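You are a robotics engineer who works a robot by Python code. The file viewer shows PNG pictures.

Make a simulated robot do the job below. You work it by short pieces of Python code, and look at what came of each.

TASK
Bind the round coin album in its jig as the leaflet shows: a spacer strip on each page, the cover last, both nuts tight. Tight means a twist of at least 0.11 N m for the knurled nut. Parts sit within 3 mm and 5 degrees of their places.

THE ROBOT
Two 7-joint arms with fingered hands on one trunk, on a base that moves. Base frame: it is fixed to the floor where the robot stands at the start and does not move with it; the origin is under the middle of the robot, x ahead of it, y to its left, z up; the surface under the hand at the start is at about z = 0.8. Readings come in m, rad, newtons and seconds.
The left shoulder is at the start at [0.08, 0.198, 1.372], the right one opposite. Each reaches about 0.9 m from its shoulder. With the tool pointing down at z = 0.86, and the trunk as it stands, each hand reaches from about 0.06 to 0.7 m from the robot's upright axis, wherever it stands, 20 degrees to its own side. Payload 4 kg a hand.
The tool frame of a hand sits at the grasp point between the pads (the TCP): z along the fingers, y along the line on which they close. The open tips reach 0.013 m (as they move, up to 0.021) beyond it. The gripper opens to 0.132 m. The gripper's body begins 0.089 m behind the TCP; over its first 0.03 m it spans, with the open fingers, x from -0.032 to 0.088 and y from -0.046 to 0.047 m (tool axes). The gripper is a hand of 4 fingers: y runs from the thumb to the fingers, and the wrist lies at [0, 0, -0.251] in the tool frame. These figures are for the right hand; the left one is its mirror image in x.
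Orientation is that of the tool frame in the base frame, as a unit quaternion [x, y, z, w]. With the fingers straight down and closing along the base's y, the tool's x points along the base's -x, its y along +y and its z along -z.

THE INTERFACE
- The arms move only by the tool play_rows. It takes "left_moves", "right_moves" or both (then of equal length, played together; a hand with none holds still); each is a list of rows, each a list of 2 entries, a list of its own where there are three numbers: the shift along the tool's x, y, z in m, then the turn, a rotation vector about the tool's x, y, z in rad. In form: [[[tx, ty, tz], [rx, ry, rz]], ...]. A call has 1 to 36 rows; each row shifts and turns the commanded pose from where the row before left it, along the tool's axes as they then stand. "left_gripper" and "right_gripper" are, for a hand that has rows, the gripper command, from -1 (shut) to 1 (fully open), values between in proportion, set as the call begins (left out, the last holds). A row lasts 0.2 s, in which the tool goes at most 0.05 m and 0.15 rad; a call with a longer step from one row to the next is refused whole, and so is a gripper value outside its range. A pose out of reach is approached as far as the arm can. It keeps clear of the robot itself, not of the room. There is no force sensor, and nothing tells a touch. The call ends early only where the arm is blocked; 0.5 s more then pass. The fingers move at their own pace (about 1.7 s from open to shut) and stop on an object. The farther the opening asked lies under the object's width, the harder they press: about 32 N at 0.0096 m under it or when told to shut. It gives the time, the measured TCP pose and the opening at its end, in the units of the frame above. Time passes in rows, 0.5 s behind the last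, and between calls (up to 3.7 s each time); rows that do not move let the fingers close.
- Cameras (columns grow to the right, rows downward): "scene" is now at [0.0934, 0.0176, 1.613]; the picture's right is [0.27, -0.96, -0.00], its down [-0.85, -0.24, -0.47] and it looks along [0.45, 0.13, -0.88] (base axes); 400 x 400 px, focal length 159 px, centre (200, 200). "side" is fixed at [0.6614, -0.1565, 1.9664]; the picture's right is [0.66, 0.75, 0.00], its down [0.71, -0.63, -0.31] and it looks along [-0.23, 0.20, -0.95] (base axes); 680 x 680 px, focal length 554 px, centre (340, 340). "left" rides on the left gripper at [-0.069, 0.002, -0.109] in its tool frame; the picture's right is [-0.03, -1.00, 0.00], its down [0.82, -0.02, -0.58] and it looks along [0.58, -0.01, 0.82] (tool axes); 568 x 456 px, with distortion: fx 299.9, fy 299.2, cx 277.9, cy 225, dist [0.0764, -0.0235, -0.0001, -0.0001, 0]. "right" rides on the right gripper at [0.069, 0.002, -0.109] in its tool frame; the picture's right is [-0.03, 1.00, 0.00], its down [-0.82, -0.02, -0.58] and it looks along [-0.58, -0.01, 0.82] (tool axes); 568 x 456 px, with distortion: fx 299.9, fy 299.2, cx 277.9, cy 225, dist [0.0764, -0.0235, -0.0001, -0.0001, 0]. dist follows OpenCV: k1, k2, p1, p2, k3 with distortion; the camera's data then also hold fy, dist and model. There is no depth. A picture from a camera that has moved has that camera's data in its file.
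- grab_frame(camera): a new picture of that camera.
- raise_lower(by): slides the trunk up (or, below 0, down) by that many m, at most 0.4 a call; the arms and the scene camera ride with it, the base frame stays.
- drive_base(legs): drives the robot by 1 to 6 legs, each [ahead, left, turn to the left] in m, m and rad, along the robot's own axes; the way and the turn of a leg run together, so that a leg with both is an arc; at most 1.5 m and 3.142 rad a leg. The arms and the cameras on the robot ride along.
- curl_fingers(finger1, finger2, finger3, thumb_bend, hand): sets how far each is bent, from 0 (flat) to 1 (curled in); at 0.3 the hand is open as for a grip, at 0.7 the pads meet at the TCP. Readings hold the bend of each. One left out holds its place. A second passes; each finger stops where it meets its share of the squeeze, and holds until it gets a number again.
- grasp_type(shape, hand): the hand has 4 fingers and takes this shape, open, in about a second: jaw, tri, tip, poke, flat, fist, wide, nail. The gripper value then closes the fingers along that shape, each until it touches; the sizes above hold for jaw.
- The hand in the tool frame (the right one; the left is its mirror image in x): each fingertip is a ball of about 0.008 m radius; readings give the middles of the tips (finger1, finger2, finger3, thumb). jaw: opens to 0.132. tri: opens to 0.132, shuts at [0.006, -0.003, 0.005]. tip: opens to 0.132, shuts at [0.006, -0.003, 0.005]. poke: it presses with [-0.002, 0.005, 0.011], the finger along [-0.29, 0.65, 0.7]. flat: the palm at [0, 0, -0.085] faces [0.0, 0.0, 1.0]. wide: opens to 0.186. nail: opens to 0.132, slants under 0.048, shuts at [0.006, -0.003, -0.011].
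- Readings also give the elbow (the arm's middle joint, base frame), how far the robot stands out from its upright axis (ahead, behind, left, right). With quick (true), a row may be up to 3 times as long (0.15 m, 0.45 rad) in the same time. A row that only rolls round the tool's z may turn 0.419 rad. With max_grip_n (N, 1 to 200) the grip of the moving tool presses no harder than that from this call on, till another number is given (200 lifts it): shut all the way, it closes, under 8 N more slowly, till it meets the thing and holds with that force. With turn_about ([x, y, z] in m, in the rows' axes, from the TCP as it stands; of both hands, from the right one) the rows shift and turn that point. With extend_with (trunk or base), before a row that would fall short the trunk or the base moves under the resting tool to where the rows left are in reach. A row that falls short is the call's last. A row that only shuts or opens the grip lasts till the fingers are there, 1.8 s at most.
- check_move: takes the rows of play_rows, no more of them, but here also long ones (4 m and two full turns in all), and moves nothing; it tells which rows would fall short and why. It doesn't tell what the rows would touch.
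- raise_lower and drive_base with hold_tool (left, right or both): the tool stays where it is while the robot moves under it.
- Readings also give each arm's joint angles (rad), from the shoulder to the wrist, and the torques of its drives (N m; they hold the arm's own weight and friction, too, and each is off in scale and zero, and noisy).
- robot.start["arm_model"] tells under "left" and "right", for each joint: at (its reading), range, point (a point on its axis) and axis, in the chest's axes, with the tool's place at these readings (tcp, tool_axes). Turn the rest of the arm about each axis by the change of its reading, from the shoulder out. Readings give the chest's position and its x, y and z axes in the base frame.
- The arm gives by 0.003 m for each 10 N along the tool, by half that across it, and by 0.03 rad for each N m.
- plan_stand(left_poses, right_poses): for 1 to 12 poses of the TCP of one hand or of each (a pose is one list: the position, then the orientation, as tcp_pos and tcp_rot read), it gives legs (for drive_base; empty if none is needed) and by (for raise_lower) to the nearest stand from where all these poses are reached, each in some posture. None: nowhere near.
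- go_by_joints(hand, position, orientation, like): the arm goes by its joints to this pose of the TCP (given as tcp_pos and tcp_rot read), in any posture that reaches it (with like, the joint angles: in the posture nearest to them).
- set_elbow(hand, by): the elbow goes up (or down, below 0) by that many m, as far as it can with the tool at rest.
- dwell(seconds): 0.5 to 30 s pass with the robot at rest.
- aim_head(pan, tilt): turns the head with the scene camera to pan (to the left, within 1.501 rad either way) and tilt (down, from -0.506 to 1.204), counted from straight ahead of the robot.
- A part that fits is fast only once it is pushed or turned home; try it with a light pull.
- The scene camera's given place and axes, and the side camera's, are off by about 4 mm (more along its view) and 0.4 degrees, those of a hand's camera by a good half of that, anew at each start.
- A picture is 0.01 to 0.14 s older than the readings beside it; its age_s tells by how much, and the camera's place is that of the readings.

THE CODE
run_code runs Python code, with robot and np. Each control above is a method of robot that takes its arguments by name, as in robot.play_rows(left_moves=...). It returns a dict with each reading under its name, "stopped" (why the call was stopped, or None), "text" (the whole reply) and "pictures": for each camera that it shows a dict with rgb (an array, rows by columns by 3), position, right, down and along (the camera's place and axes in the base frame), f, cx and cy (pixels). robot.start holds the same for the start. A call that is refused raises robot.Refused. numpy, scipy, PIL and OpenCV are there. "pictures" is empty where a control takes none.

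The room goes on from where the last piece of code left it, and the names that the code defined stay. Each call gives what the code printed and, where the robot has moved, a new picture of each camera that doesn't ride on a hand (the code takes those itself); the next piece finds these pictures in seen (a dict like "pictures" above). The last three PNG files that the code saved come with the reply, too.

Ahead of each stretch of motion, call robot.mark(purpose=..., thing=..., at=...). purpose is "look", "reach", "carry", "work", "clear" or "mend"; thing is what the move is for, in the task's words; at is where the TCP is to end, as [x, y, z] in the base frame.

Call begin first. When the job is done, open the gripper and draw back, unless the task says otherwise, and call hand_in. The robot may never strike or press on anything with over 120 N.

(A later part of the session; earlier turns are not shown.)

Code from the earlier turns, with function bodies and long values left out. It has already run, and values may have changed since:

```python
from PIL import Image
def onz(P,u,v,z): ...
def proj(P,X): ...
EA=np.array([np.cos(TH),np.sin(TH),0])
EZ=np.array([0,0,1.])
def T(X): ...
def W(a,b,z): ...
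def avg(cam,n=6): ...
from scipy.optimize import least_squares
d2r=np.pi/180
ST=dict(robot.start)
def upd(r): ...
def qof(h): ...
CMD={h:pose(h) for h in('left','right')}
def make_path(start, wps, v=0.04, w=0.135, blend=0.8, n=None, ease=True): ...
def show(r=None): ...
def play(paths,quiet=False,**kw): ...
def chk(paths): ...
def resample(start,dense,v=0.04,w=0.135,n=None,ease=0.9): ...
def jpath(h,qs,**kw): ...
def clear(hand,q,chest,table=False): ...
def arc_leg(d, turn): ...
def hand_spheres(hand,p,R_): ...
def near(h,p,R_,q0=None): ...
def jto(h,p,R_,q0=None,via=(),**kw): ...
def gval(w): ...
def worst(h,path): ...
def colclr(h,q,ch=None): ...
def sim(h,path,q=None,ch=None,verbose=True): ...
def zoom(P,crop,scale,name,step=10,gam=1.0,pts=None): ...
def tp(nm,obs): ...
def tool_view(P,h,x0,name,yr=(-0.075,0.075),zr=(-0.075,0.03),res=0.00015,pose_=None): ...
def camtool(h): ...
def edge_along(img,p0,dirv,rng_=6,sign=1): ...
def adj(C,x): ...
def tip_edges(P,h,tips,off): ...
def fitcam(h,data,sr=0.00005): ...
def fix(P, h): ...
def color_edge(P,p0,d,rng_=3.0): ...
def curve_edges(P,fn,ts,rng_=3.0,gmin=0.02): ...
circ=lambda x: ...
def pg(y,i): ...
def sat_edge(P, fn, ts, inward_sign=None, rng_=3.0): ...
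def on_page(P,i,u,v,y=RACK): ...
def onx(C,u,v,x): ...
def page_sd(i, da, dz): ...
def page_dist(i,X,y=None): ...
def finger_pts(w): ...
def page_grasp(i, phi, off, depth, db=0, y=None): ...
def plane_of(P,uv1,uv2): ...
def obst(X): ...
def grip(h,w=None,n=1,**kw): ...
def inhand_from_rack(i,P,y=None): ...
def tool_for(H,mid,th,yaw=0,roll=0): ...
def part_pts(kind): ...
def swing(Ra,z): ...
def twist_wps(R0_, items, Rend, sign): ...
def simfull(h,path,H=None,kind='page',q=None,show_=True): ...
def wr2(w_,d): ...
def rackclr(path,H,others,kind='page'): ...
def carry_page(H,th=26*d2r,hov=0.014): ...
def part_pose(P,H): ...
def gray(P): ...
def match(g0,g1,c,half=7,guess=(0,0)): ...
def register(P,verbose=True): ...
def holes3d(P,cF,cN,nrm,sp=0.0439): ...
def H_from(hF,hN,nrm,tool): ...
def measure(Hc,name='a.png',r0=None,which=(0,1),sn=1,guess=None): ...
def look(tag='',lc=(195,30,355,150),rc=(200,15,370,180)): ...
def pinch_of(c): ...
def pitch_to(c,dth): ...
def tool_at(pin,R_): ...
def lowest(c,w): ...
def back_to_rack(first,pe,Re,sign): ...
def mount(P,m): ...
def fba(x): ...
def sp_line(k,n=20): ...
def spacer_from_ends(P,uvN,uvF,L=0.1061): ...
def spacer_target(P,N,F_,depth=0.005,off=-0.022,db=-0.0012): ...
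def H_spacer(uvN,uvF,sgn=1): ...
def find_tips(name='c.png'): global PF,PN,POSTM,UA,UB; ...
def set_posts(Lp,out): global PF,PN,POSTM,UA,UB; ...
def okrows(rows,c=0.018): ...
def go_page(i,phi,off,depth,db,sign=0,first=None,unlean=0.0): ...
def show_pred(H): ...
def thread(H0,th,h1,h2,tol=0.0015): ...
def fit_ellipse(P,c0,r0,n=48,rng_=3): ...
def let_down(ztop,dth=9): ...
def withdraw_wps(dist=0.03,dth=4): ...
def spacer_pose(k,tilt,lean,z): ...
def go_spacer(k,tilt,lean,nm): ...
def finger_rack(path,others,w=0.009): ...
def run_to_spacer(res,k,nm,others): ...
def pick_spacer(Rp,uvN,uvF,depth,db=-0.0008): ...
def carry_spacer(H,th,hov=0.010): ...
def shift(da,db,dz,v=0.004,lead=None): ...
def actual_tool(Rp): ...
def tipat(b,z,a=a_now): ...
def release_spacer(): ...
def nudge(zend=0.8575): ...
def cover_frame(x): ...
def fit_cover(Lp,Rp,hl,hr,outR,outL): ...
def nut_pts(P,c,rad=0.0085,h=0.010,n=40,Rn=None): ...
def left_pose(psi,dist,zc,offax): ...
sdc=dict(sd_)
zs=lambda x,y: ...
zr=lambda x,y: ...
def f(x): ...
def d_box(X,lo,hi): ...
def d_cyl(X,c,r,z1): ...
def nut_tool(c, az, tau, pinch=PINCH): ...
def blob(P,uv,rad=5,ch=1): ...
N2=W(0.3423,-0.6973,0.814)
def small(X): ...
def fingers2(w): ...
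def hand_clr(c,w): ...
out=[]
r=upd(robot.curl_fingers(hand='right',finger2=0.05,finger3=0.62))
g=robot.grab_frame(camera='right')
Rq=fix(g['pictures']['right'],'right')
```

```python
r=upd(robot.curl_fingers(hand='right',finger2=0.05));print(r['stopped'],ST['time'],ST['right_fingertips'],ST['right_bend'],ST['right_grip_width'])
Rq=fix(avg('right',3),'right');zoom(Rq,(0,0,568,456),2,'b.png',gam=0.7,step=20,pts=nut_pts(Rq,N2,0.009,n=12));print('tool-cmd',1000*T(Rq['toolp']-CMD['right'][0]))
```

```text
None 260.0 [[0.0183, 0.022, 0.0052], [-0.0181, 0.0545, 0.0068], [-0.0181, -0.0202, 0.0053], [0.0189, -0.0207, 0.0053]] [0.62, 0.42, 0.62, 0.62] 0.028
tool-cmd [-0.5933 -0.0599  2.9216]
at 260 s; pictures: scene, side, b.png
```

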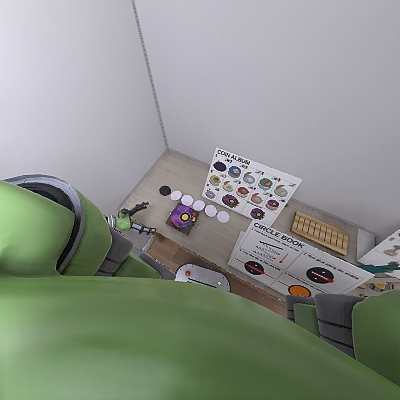

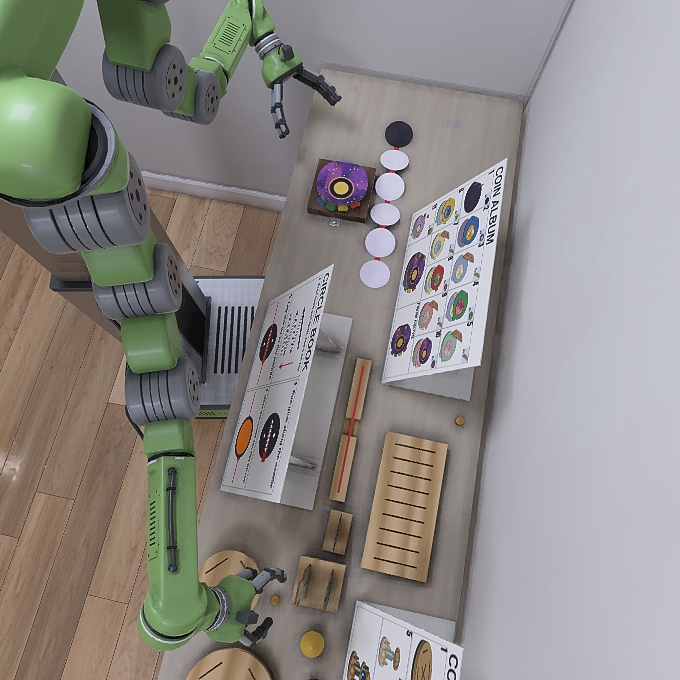

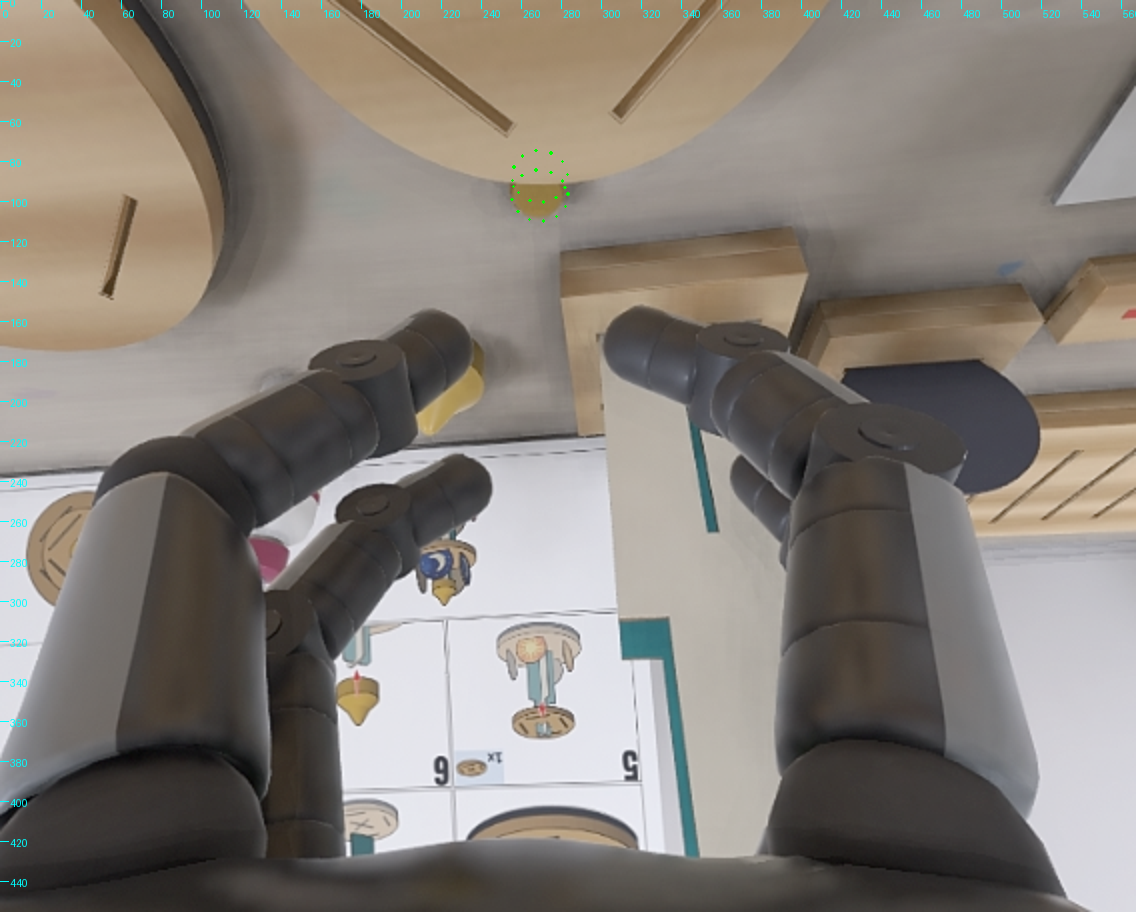

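```python
def chain(y0,z0=0.0053):
    ys=[0.006,0.0149,0.0215,0.0545,0.074];j1=[(0.0235,-0.0115),(0.030,-0.0127),(0.035,-0.0135),(0.059,-0.0165),(0.073,-0.018)];j2=[(0.040,-0.040),(0.0425,-0.0425),(0.0445,-0.0445),(0.055,-0.049),(0.062,-0.052)]
    I=lambda L,k:np.interp(y0,ys,[p[k] for p in L])
    J=[np.array([y0,z0,0.008]),np.array([I(j1,0),I(j1,1),0.009]),np.array([I(j2,0),I(j2,1),0.0105]),np.array([0.033,-0.09,0.0125])]
    return np.array([a+(b-a)*t for a,b in zip(J[:-1],J[1:]) for t in np.linspace(0,1,8)])
def hand3(ys):
    # ys: tip y of finger1, finger2, finger3, thumb (magnitudes)
    Pn=[];rr=[]
    for y0,x,s in zip(ys,(.018,-.018,-.018,.018),(1,1,-1,-1)):
        o=chain(y0);Pn.append(np.c_[np.full(len(o),x),s*o[:,0],o[:,1]]);rr.append(o[:,2])
    body=[([0,y,z],0.035) for y in(-0.015,0,0.015) for z in(-0.105,-0.125)]+[([0,0,-0.251],.047),([0,0,-0.21],.042),([-0.012,0,-0.165],.045),([0.072,0,-0.112],.024),([0.045,0,-0.135],.018)]
    return np.vstack(Pn+[np.array([b[0] for b in body])]),np.concatenate(rr+[np.array([b[1] for b in body])])
def hand_clr(c,ys,n=2):
    Pn,rr=hand3(ys);X=T(c[0]+Pn@c[1].T)
    o=small(X);o2=obst(X);o2.pop('table');o.update(o2);ks=sorted(o,key=lambda k:(o[k]-rr).min())[:n];return [(round(float((o[k]-rr).min()),4),k,int((o[k]-rr).argmin())) for k in ks]
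for ys in([.0215,.0545,.0205,.0215],[.0215,.074,.0205,.0215],[.0215,.074,.044,.0215]):
    out=[]
    for az in range(175,226,3):
        for tau in range(0,24,2):
            c=nut_tool(N2-EZ*0.001,az*d2r,tau*d2r);out.append((hand_clr(c,ys,3),az,tau))
    out.sort(key=lambda o:-o[0][0][0]);print(ys)
    for o in out[:5]: print(o)
```

```text
[0.0215, 0.0545, 0.0205, 0.0215]
([(0.0014, 'turn', 13), (0.0032, 'srack', 24), (0.0032, 'card', 104)], 196, 10)
([(0.0005, 'srack', 24), (0.0008, 'turn', 13), (0.015, 'card', 104)], 193, 14)
([(0.0002, 'srack', 24), (0.0022, 'turn', 13), (0.0091, 'card', 104)], 193, 12)
([(0.0, 'turn', 13), (0.0034, 'srack', 24), (0.0092, 'card', 104)], 196, 12)
([(-0.0001, 'srack', 24), (0.0032, 'card', 104), (0.0036, 'turn', 13)], 193, 10)
[0.0215, 0.074, 0.0205, 0.0215]
([(0.0032, 'card', 104), (0.0036, 'turn', 13), (0.0043, 'srack', 24)], 193, 10)
([(0.0022, 'turn', 13), (0.0046, 'srack', 24), (0.0091, 'card', 104)], 193, 12)
([(0.0014, 'turn', 13), (0.0032, 'card', 104), (0.0062, 'srack', 48)], 196, 10)
([(0.001, 'srack', 24), (0.0016, 'turn', 13), (0.0195, 'card', 24)], 190, 16)
([(0.0008, 'turn', 13), (0.0049, 'srack', 24), (0.015, 'card', 104)], 193, 14)
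[0.0215, 0.074, 0.044, 0.0215]
([(0.0032, 'card', 104), (0.0036, 'turn', 13), (0.0043, 'srack', 24)], 193, 10)
([(0.0022, 'turn', 13), (0.0046, 'srack', 24), (0.0091, 'card', 104)], 193, 12)
([(0.0014, 'turn', 13), (0.0032, 'card', 104), (0.0086, 'srack', 24)], 196, 10)
([(0.001, 'srack', 24), (0.0016, 'turn', 13), (0.014, 'cone', 48)], 190, 16)
([(0.0008, 'turn', 13), (0.0049, 'srack', 24), (0.0124, 'cone', 51)], 193, 14)
at 260 s; pictures: none, as the robot has not moved
```

```python
YS=[.0215,.074,.0205,.0215]
AZ2,TAU2=193*d2r,11.5*d2r
pN,RN=nut_tool(N2-EZ*0.001,AZ2,TAU2)
path=make_path(CMD['right'],[(pN+EZ*0.05-EA*0.006,RN,0.02),(pN+EZ*0.03-EA*0.002,RN,0.01)],w=0.07,blend=0.7)
for c in path+[(pN+EZ*z,RN) for z in (0.02,0.01,0.005,0)]: print(np.round(T(c[0]),3),hand_clr(c,YS,3))
rows=simfull('right',path+[(pN,RN)],None,show_=0);r=chk({'right':path+[(pN,RN)]});print(np.round(rows[-1][7],2))
```

```text
[ 0.333 -0.695  0.909] [(0.0197, 'card', 24), (0.0385, 'turn', 0), (0.0526, 'turn2', 74)]
[ 0.336 -0.695  0.904] [(0.0202, 'card', 24), (0.0342, 'turn', 0), (0.0502, 'turn2', 75)]
[ 0.339 -0.695  0.897] [(0.021, 'card', 24), (0.0283, 'turn', 0), (0.047, 'turn2', 76)]
[ 0.343 -0.694  0.89 ] [(0.0226, 'turn', 0), (0.0232, 'card', 25), (0.0428, 'cone', 48)]
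[ 0.346 -0.694  0.884] [(0.0174, 'turn', 0), (0.0253, 'card', 27), (0.0374, 'cone', 51)]
[ 0.35  -0.694  0.877] [(0.0131, 'turn', 0), (0.0191, 'card', 104), (0.0314, 'cone', 54)]
[ 0.353 -0.694  0.869] [(0.0098, 'turn', 0), (0.0135, 'card', 104), (0.026, 'cone', 55)]
[ 0.355 -0.694  0.86 ] [(0.0085, 'turn', 2), (0.0109, 'card', 104), (0.0231, 'cone', 57)]
[ 0.356 -0.694  0.854] [(0.0078, 'turn', 4), (0.0098, 'card', 104), (0.0201, 'srack', 24)]
[ 0.356 -0.694  0.852] [(0.0077, 'turn', 5), (0.0094, 'card', 104), (0.0182, 'srack', 24)]
[ 0.358 -0.694  0.842] [(0.0071, 'turn', 9), (0.0076, 'card', 104), (0.0092, 'srack', 24)]
[ 0.358 -0.694  0.832] [(0.0047, 'srack', 24), (0.0047, 'turn', 11), (0.0076, 'card', 104)]
[ 0.358 -0.694  0.827] [(0.0036, 'turn', 12), (0.0045, 'srack', 24), (0.0076, 'card', 104)]
[ 0.358 -0.694  0.822] [(0.0025, 'turn', 13), (0.0045, 'srack', 24), (0.0076, 'card', 104)]
rows 11 min clr (0.064, 'table', 4) part 9 col 0.091 e 0.0001 dq 0.14
every row is in reach
right fingertips at the last pose, as now bent (base frame): [[0.677, -0.339, 0.817], [0.674, -0.29, 0.823], [0.731, -0.339, 0.825], [0.708, -0.366, 0.817]]
[ 1.31  0.56  0.19  0.63  0.67 -1.59 -2.48]
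at 260 s; pictures: scene, side
```

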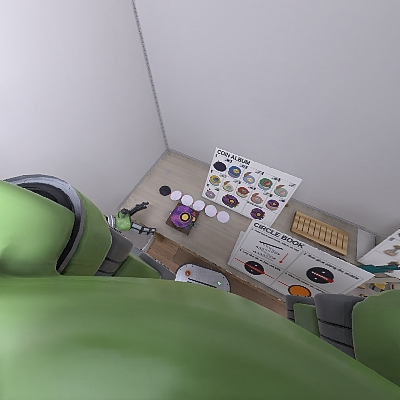

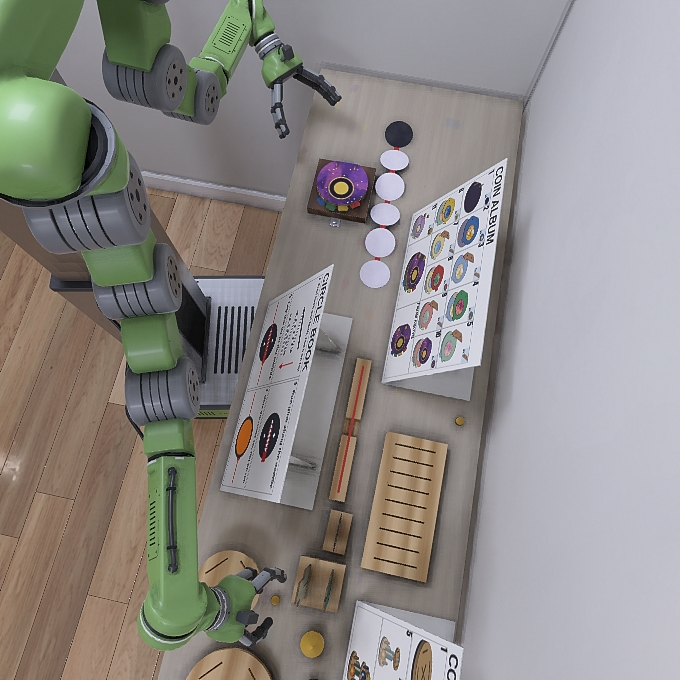

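```python
r=upd(robot.curl_fingers(hand='right',finger2=0.3));print(ST['right_fingertips'],ST['right_bend'])
robot.mark(purpose='reach',thing='knurled nut',at=[float(x) for x in pN])
r=play({'right':path})
Rq=fix(avg('right',4),'right');print('tool-cmd',1000*T(Rq['toolp']-CMD['right'][0]),ST['right_fingertips'])
edge=[W(0.2538+0.063*np.cos(t),-0.6835+0.063*np.sin(t),0.851) for t in np.linspace(-0.9,0.9,13)]+[W(0.3725,b,0.8285) for b in np.linspace(-0.693,-0.61,8)]
zoom(Rq,(150,60,420,300),5,'b.png',gam=0.7,pts=nut_pts(Rq,N2,0.009,n=16)+[proj(Rq,X) for X in edge])
```

```text
[[0.0183, 0.022, 0.0052], [-0.0175, 0.0633, 0.0068], [-0.0181, -0.0202, 0.0053], [0.0189, -0.0207, 0.0053]] [0.62, 0.36, 0.62, 0.62]
left tab [0.1841 0.332  0.9044] err mm [-0.6 -1.7  0. ] mrad [3. 0. 6.] w 0.1323 q [ 1.29 -0.42  0.76  1.12  2.84  2.74  1.5 ] clr (0.06, 'wallL', 31)
right tab [ 0.3561 -0.6949  0.8568] err mm [-0.4 -1.3  4.8] mrad [-0. -4. -7.] w 0.028 q [ 1.32  0.46  0.32  0.72  0.74 -1.76 -2.4 ] clr (0.078, 'circ', 28)
t 263.8 chest [-0.0419 -0.0614  1.4041]
tool-cmd [-0.0964  0.0523  4.1733] [[0.0183, 0.022, 0.0052], [-0.0178, 0.074, 0.0064], [-0.0181, -0.0202, 0.0053], [0.0189, -0.0207, 0.0053]]
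at 264 s; pictures: scene, side, b.png
```

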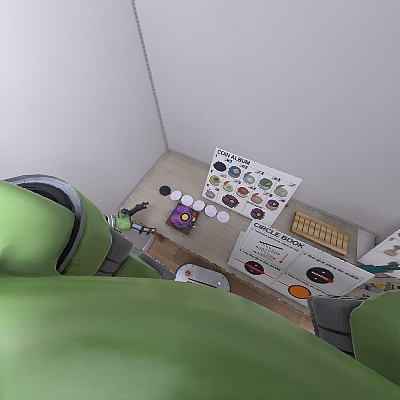

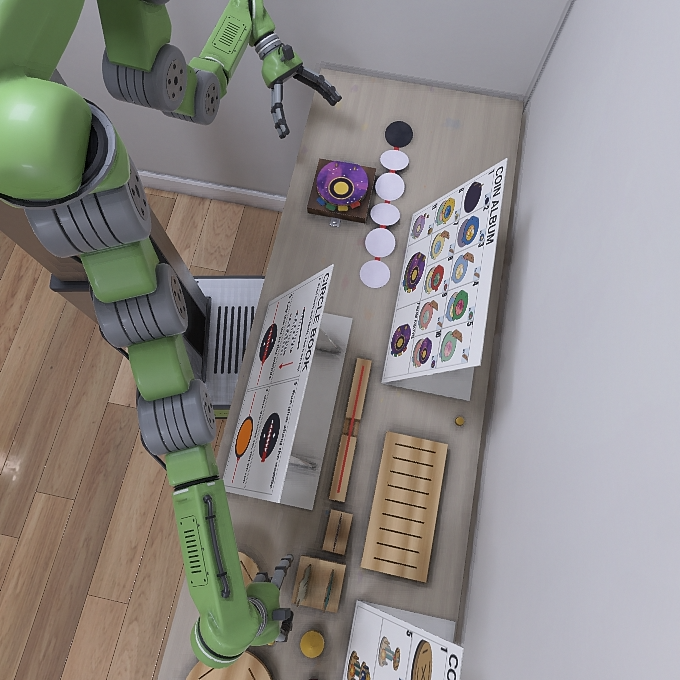

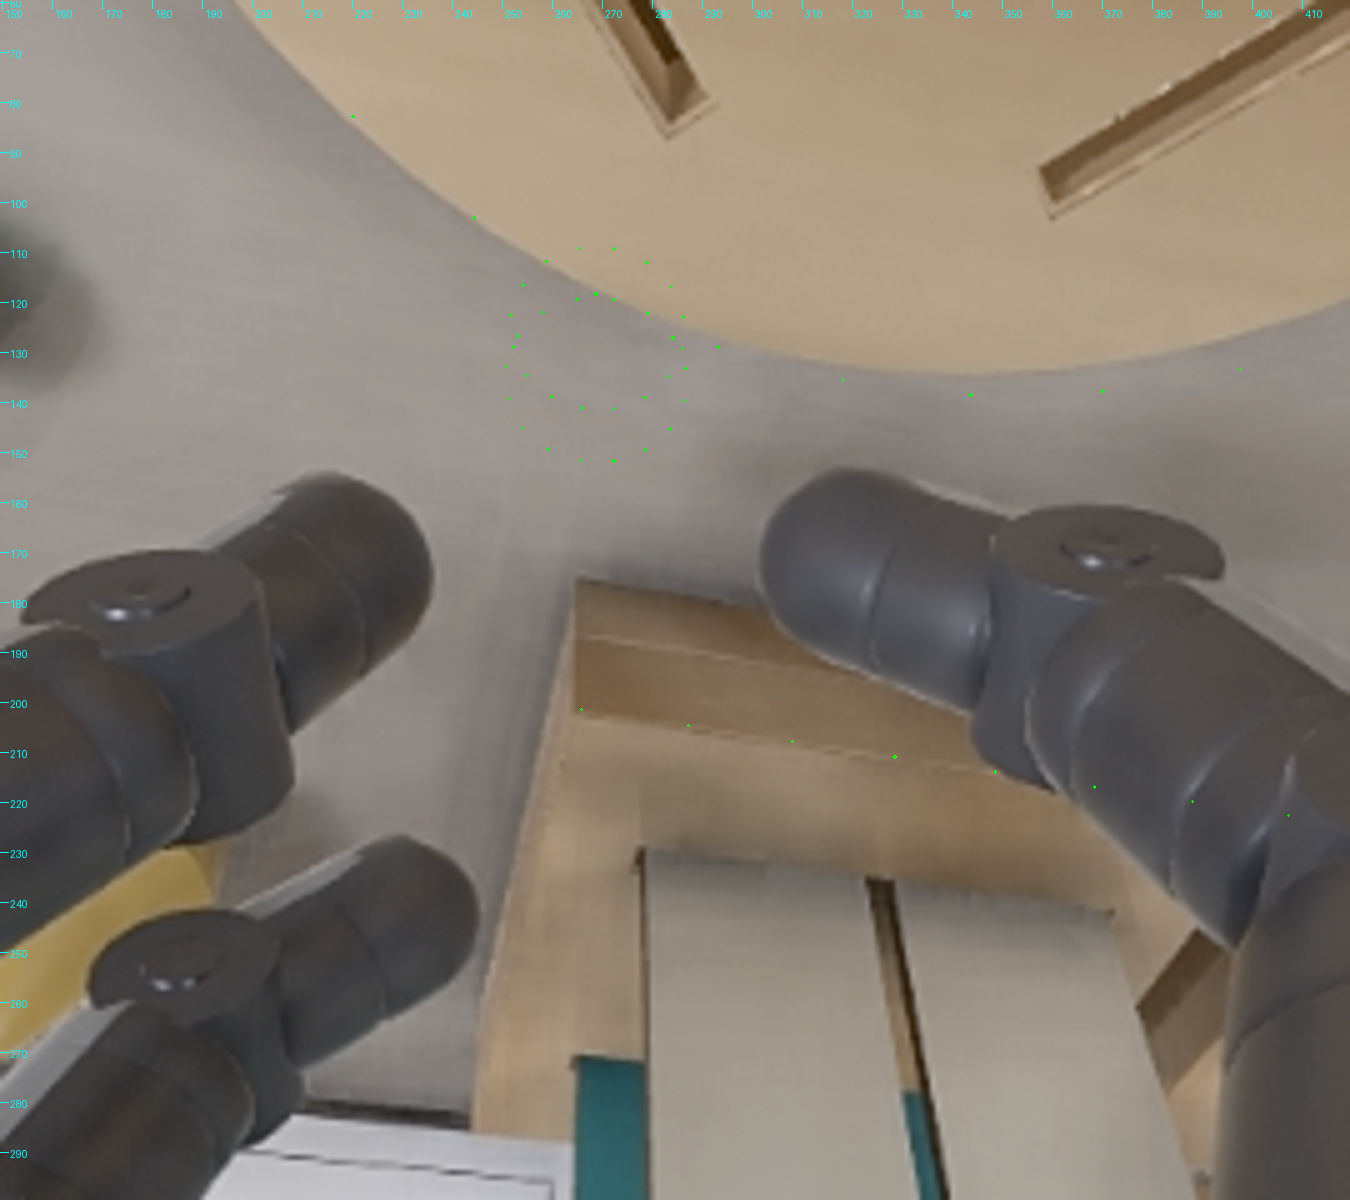

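```python
Rq=fix(avg('right',4),'right');zoom(Rq,(0,0,568,456),2,'b.png',gam=0.7,step=20,pts=nut_pts(Rq,N2,0.009,n=8))
s2=avg('side',6);zoom(s2,(170,480,400,680),6,'a.png',gam=0.8,pts=[proj(sdc,N2)])
zoom(s2,(0,0,680,680),2,'c.png',gam=0.9,step=50)
```

```text
at 264 s; pictures: b.png, a.png, c.png
```

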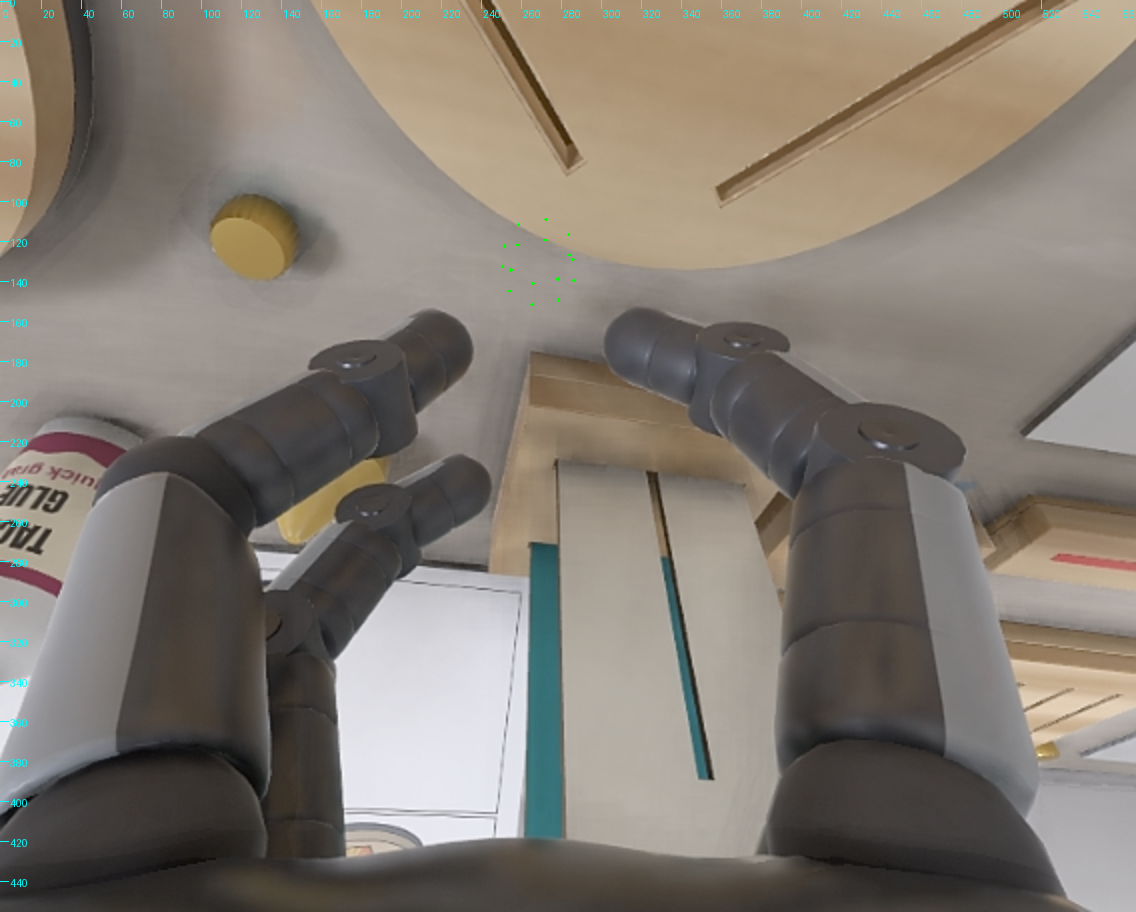

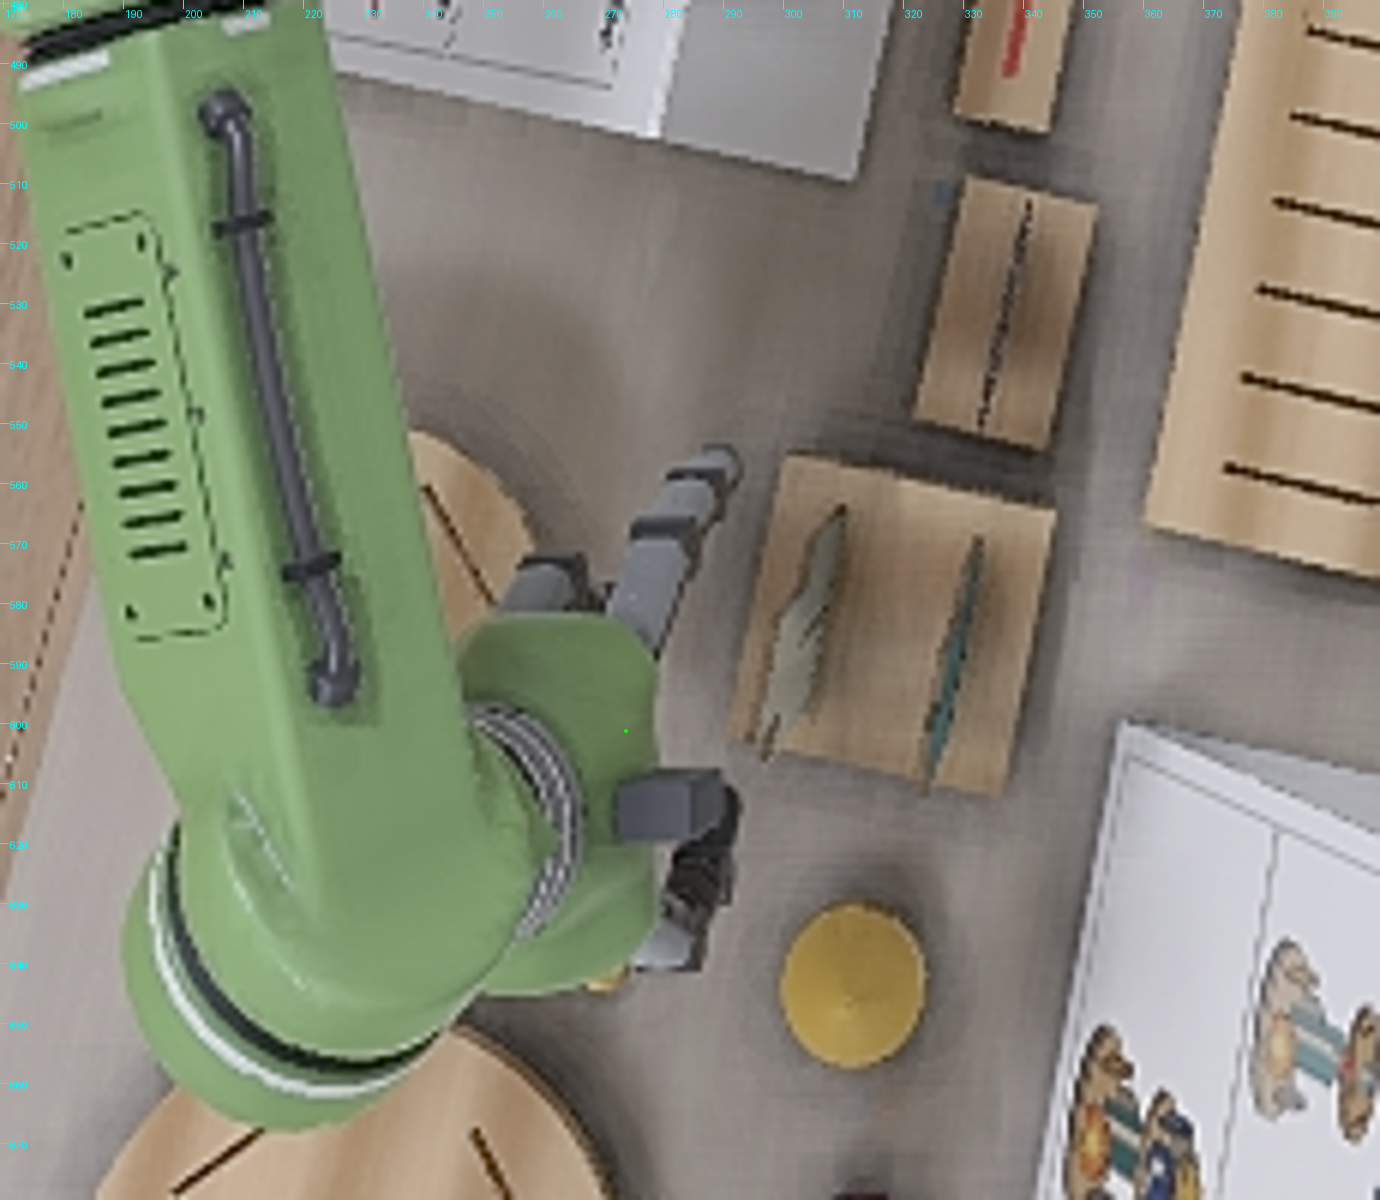

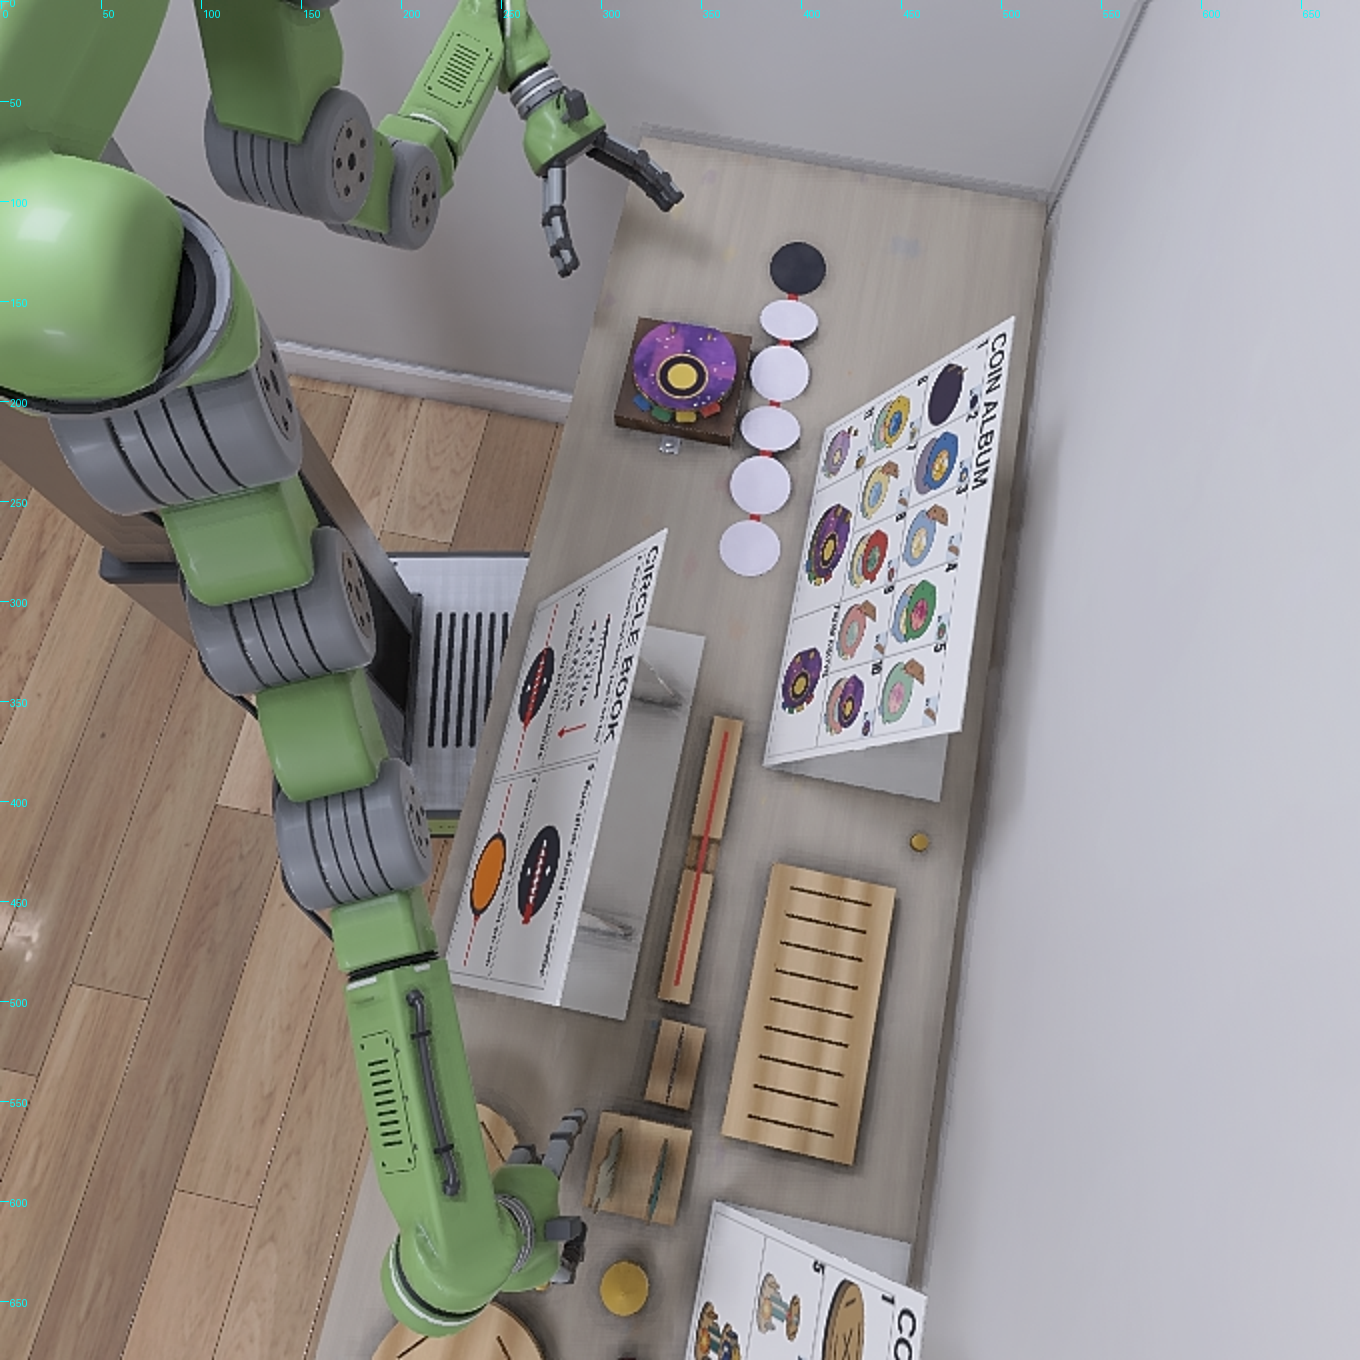

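```python
zoom(Rq,(90,80,170,155),14,'a.png',gam=0.7,step=5)
N2b=onz(Rq,124.5,123.0,0.814);print(T(N2b))
zoom(Rq,(0,0,260,340),4,'b.png',gam=0.7,step=20,pts=nut_pts(Rq,N2b,0.009,n=12))
# second turntable from the side picture (before the hand covered it) and this one
S2=[zs(315,885),zs(100,985),zs(200,910),zs(450,930),zs(520,1005),zs(40,1075),zs(550,1075)]
R2_=[(18,60),(12,20),(17,100),(7,120)]
def f(x):
    c=W(*x[:3]);return np.array([np.linalg.norm(onz(P_,*uv,x[2])-c)-x[3] for P_,pts in((sdc,S2),(Rq,R2_)) for uv in pts])*1000
s=least_squares(f,[0.27,-0.86,0.83,0.08],x_scale=0.01);print('turntable2',s.x,np.round(s.fun,1))
print('base rim',[np.round(T(onz(Rq,u,v,0.804)),4) for u,v in((46,40),(44,75),(30,110))])
print('glue base',[np.round(T(onz(Rq,u,v,0.804)),4) for u,v in((20,213),(45,208),(70,217))],'cone',np.round(T(onz(Rq,193,230,0.804)),4),np.round(T(onz(sdc,311,644,0.82)),4))
```

```text
[ 0.3502 -0.765   0.814 ]
turntable2 [ 0.3014 -0.8632  0.8407  0.082 ] [ 0.5 -0.4 -0.1  1.2  1.3  0.1  0.5 -0.1  1.1 -1.2 -2.9]
base rim [array([ 0.3251, -0.7938,  0.804 ]), array([ 0.3404, -0.7994,  0.804 ]), array([ 0.3596, -0.8114,  0.804 ])]
glue base [array([ 0.438 , -0.8432,  0.804 ]), array([ 0.4299, -0.8267,  0.804 ]), array([ 0.4356, -0.814 ,  0.804 ])] cone [ 0.4327 -0.7354  0.804 ] [ 0.4269 -0.7527  0.82  ]
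at 264 s; pictures: a.png, b.png
```

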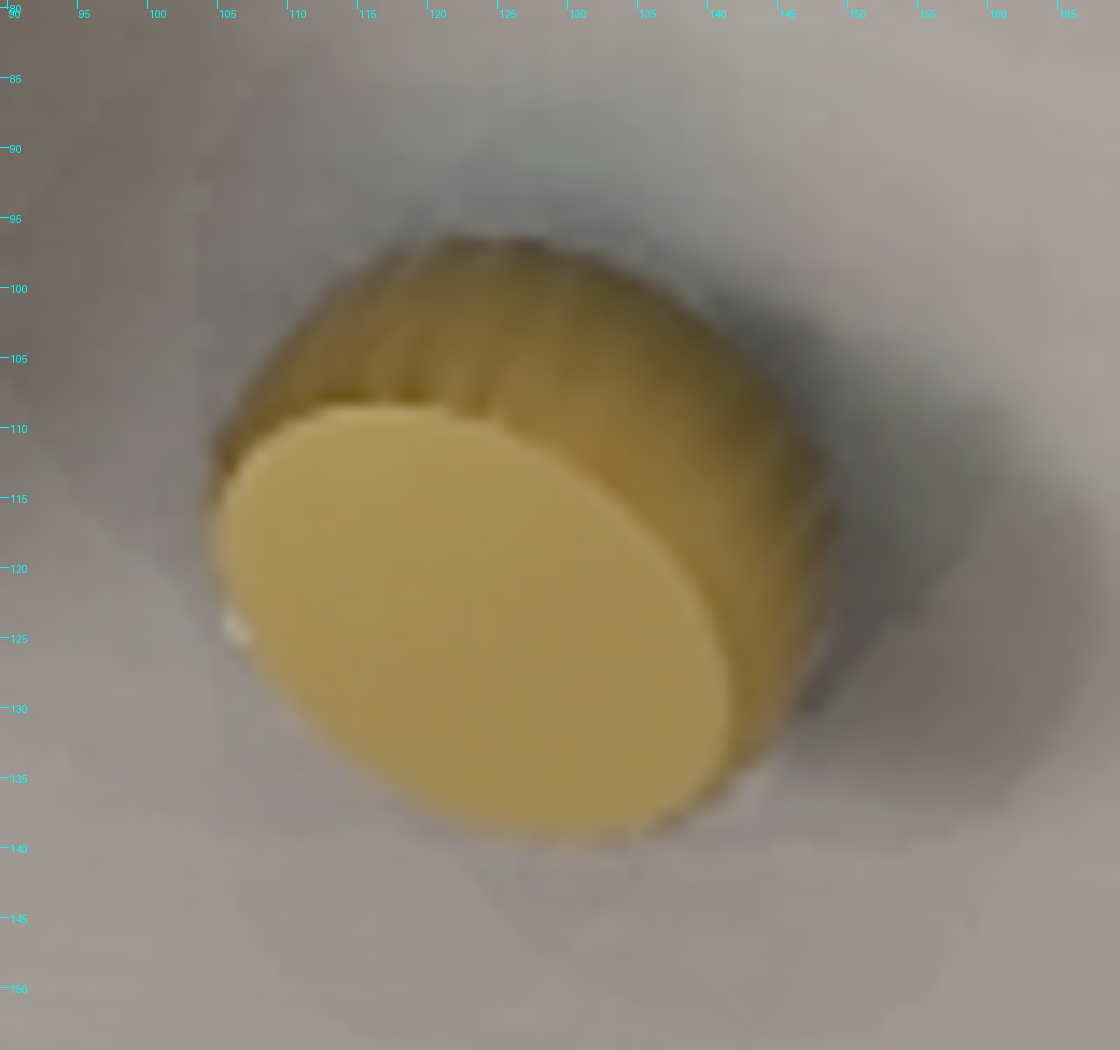

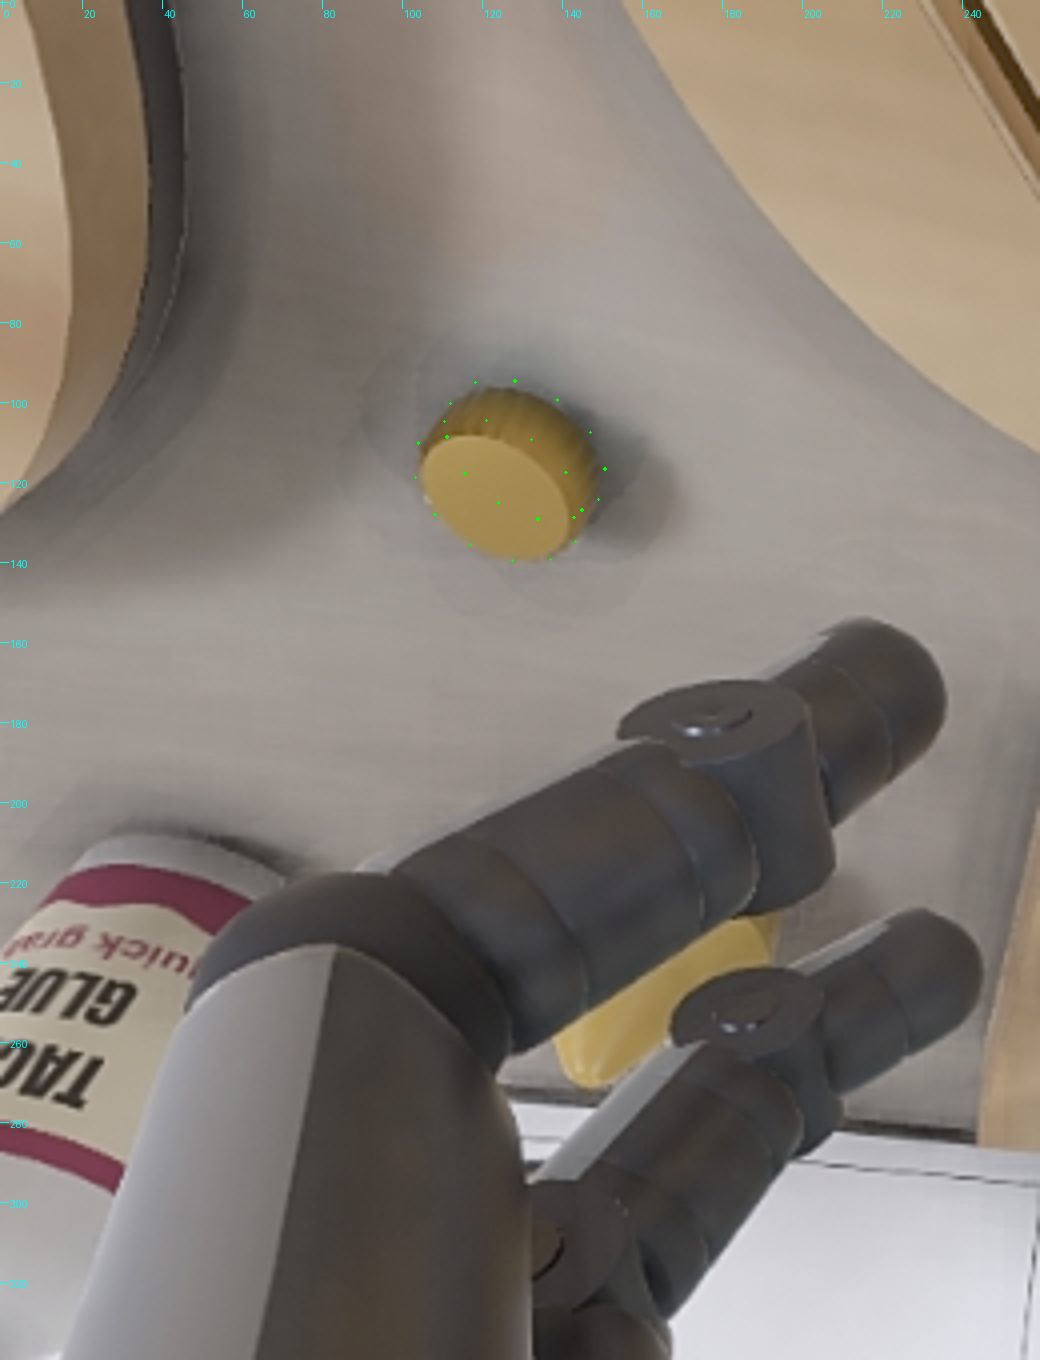

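```python
import inspect
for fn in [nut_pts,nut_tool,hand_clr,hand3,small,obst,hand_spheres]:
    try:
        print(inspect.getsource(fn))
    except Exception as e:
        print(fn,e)
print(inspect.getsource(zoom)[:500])
Rq=fix(avg('right',6),'right')
Image.fromarray(Rq['rgb']).resize((1136,912),Image.LANCZOS).save('r.png')
Sd=avg('side',6)
Image.fromarray(Sd['rgb']).resize((1360,1360),Image.LANCZOS).save('s.png')
show()
```

```text
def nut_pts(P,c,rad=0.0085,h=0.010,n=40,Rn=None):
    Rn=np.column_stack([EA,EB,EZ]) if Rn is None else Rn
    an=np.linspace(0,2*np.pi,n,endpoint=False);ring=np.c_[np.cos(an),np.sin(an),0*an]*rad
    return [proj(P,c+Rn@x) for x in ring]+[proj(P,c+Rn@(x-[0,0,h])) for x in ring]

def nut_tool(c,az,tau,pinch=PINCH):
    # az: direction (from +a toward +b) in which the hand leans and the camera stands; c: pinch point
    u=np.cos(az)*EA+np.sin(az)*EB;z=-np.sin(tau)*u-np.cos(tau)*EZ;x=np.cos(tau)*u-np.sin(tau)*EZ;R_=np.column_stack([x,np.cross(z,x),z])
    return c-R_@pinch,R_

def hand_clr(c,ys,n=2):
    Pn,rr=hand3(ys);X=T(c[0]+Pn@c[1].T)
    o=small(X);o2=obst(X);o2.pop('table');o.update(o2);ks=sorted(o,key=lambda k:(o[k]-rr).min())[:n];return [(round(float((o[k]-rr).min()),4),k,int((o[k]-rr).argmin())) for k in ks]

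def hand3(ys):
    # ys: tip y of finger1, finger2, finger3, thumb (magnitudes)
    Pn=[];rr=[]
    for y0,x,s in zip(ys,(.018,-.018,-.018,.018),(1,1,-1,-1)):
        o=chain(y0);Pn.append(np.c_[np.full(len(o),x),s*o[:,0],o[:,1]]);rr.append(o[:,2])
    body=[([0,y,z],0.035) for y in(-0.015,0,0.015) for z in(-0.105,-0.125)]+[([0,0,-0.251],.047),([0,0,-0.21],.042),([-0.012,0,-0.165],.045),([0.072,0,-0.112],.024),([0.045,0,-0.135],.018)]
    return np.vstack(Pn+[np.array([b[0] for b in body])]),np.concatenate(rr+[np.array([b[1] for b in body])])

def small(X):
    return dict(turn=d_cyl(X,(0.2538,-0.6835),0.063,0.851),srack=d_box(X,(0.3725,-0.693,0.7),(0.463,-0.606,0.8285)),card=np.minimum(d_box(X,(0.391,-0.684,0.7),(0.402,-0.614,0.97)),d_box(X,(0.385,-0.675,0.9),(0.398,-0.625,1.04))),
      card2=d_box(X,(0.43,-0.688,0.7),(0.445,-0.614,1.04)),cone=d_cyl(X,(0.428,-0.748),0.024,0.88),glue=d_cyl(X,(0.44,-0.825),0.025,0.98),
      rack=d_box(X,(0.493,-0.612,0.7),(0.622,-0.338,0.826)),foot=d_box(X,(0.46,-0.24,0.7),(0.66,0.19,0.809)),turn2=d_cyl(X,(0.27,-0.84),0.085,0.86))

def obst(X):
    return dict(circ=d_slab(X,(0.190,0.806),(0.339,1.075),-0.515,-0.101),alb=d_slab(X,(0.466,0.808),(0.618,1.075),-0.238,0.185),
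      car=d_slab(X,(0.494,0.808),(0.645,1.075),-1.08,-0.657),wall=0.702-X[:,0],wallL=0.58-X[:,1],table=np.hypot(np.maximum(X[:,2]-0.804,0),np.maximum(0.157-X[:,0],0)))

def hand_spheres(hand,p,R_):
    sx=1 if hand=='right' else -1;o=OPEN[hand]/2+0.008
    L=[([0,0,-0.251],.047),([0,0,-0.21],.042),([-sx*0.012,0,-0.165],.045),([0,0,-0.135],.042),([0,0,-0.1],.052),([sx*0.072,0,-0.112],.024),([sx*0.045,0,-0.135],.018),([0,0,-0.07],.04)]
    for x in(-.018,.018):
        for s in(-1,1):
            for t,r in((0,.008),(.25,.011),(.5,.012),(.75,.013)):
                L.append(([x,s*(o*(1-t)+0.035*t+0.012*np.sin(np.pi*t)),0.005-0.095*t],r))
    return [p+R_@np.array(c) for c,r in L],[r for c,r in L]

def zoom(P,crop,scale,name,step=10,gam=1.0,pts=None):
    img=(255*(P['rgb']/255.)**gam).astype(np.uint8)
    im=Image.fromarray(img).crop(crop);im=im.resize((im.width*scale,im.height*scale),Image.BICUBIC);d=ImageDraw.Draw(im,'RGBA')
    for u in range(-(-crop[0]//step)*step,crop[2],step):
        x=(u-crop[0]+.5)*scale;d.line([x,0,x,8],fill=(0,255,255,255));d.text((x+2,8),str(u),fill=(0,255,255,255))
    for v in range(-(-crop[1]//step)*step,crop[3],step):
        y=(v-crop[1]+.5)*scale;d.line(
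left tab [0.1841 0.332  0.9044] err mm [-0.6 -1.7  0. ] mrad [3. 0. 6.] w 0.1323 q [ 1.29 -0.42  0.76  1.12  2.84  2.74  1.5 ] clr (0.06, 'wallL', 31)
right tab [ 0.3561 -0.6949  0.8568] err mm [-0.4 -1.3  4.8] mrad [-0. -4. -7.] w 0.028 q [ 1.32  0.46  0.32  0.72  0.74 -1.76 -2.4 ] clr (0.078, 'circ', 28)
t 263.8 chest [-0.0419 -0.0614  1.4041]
at 264 s; pictures: r.png, s.png
```

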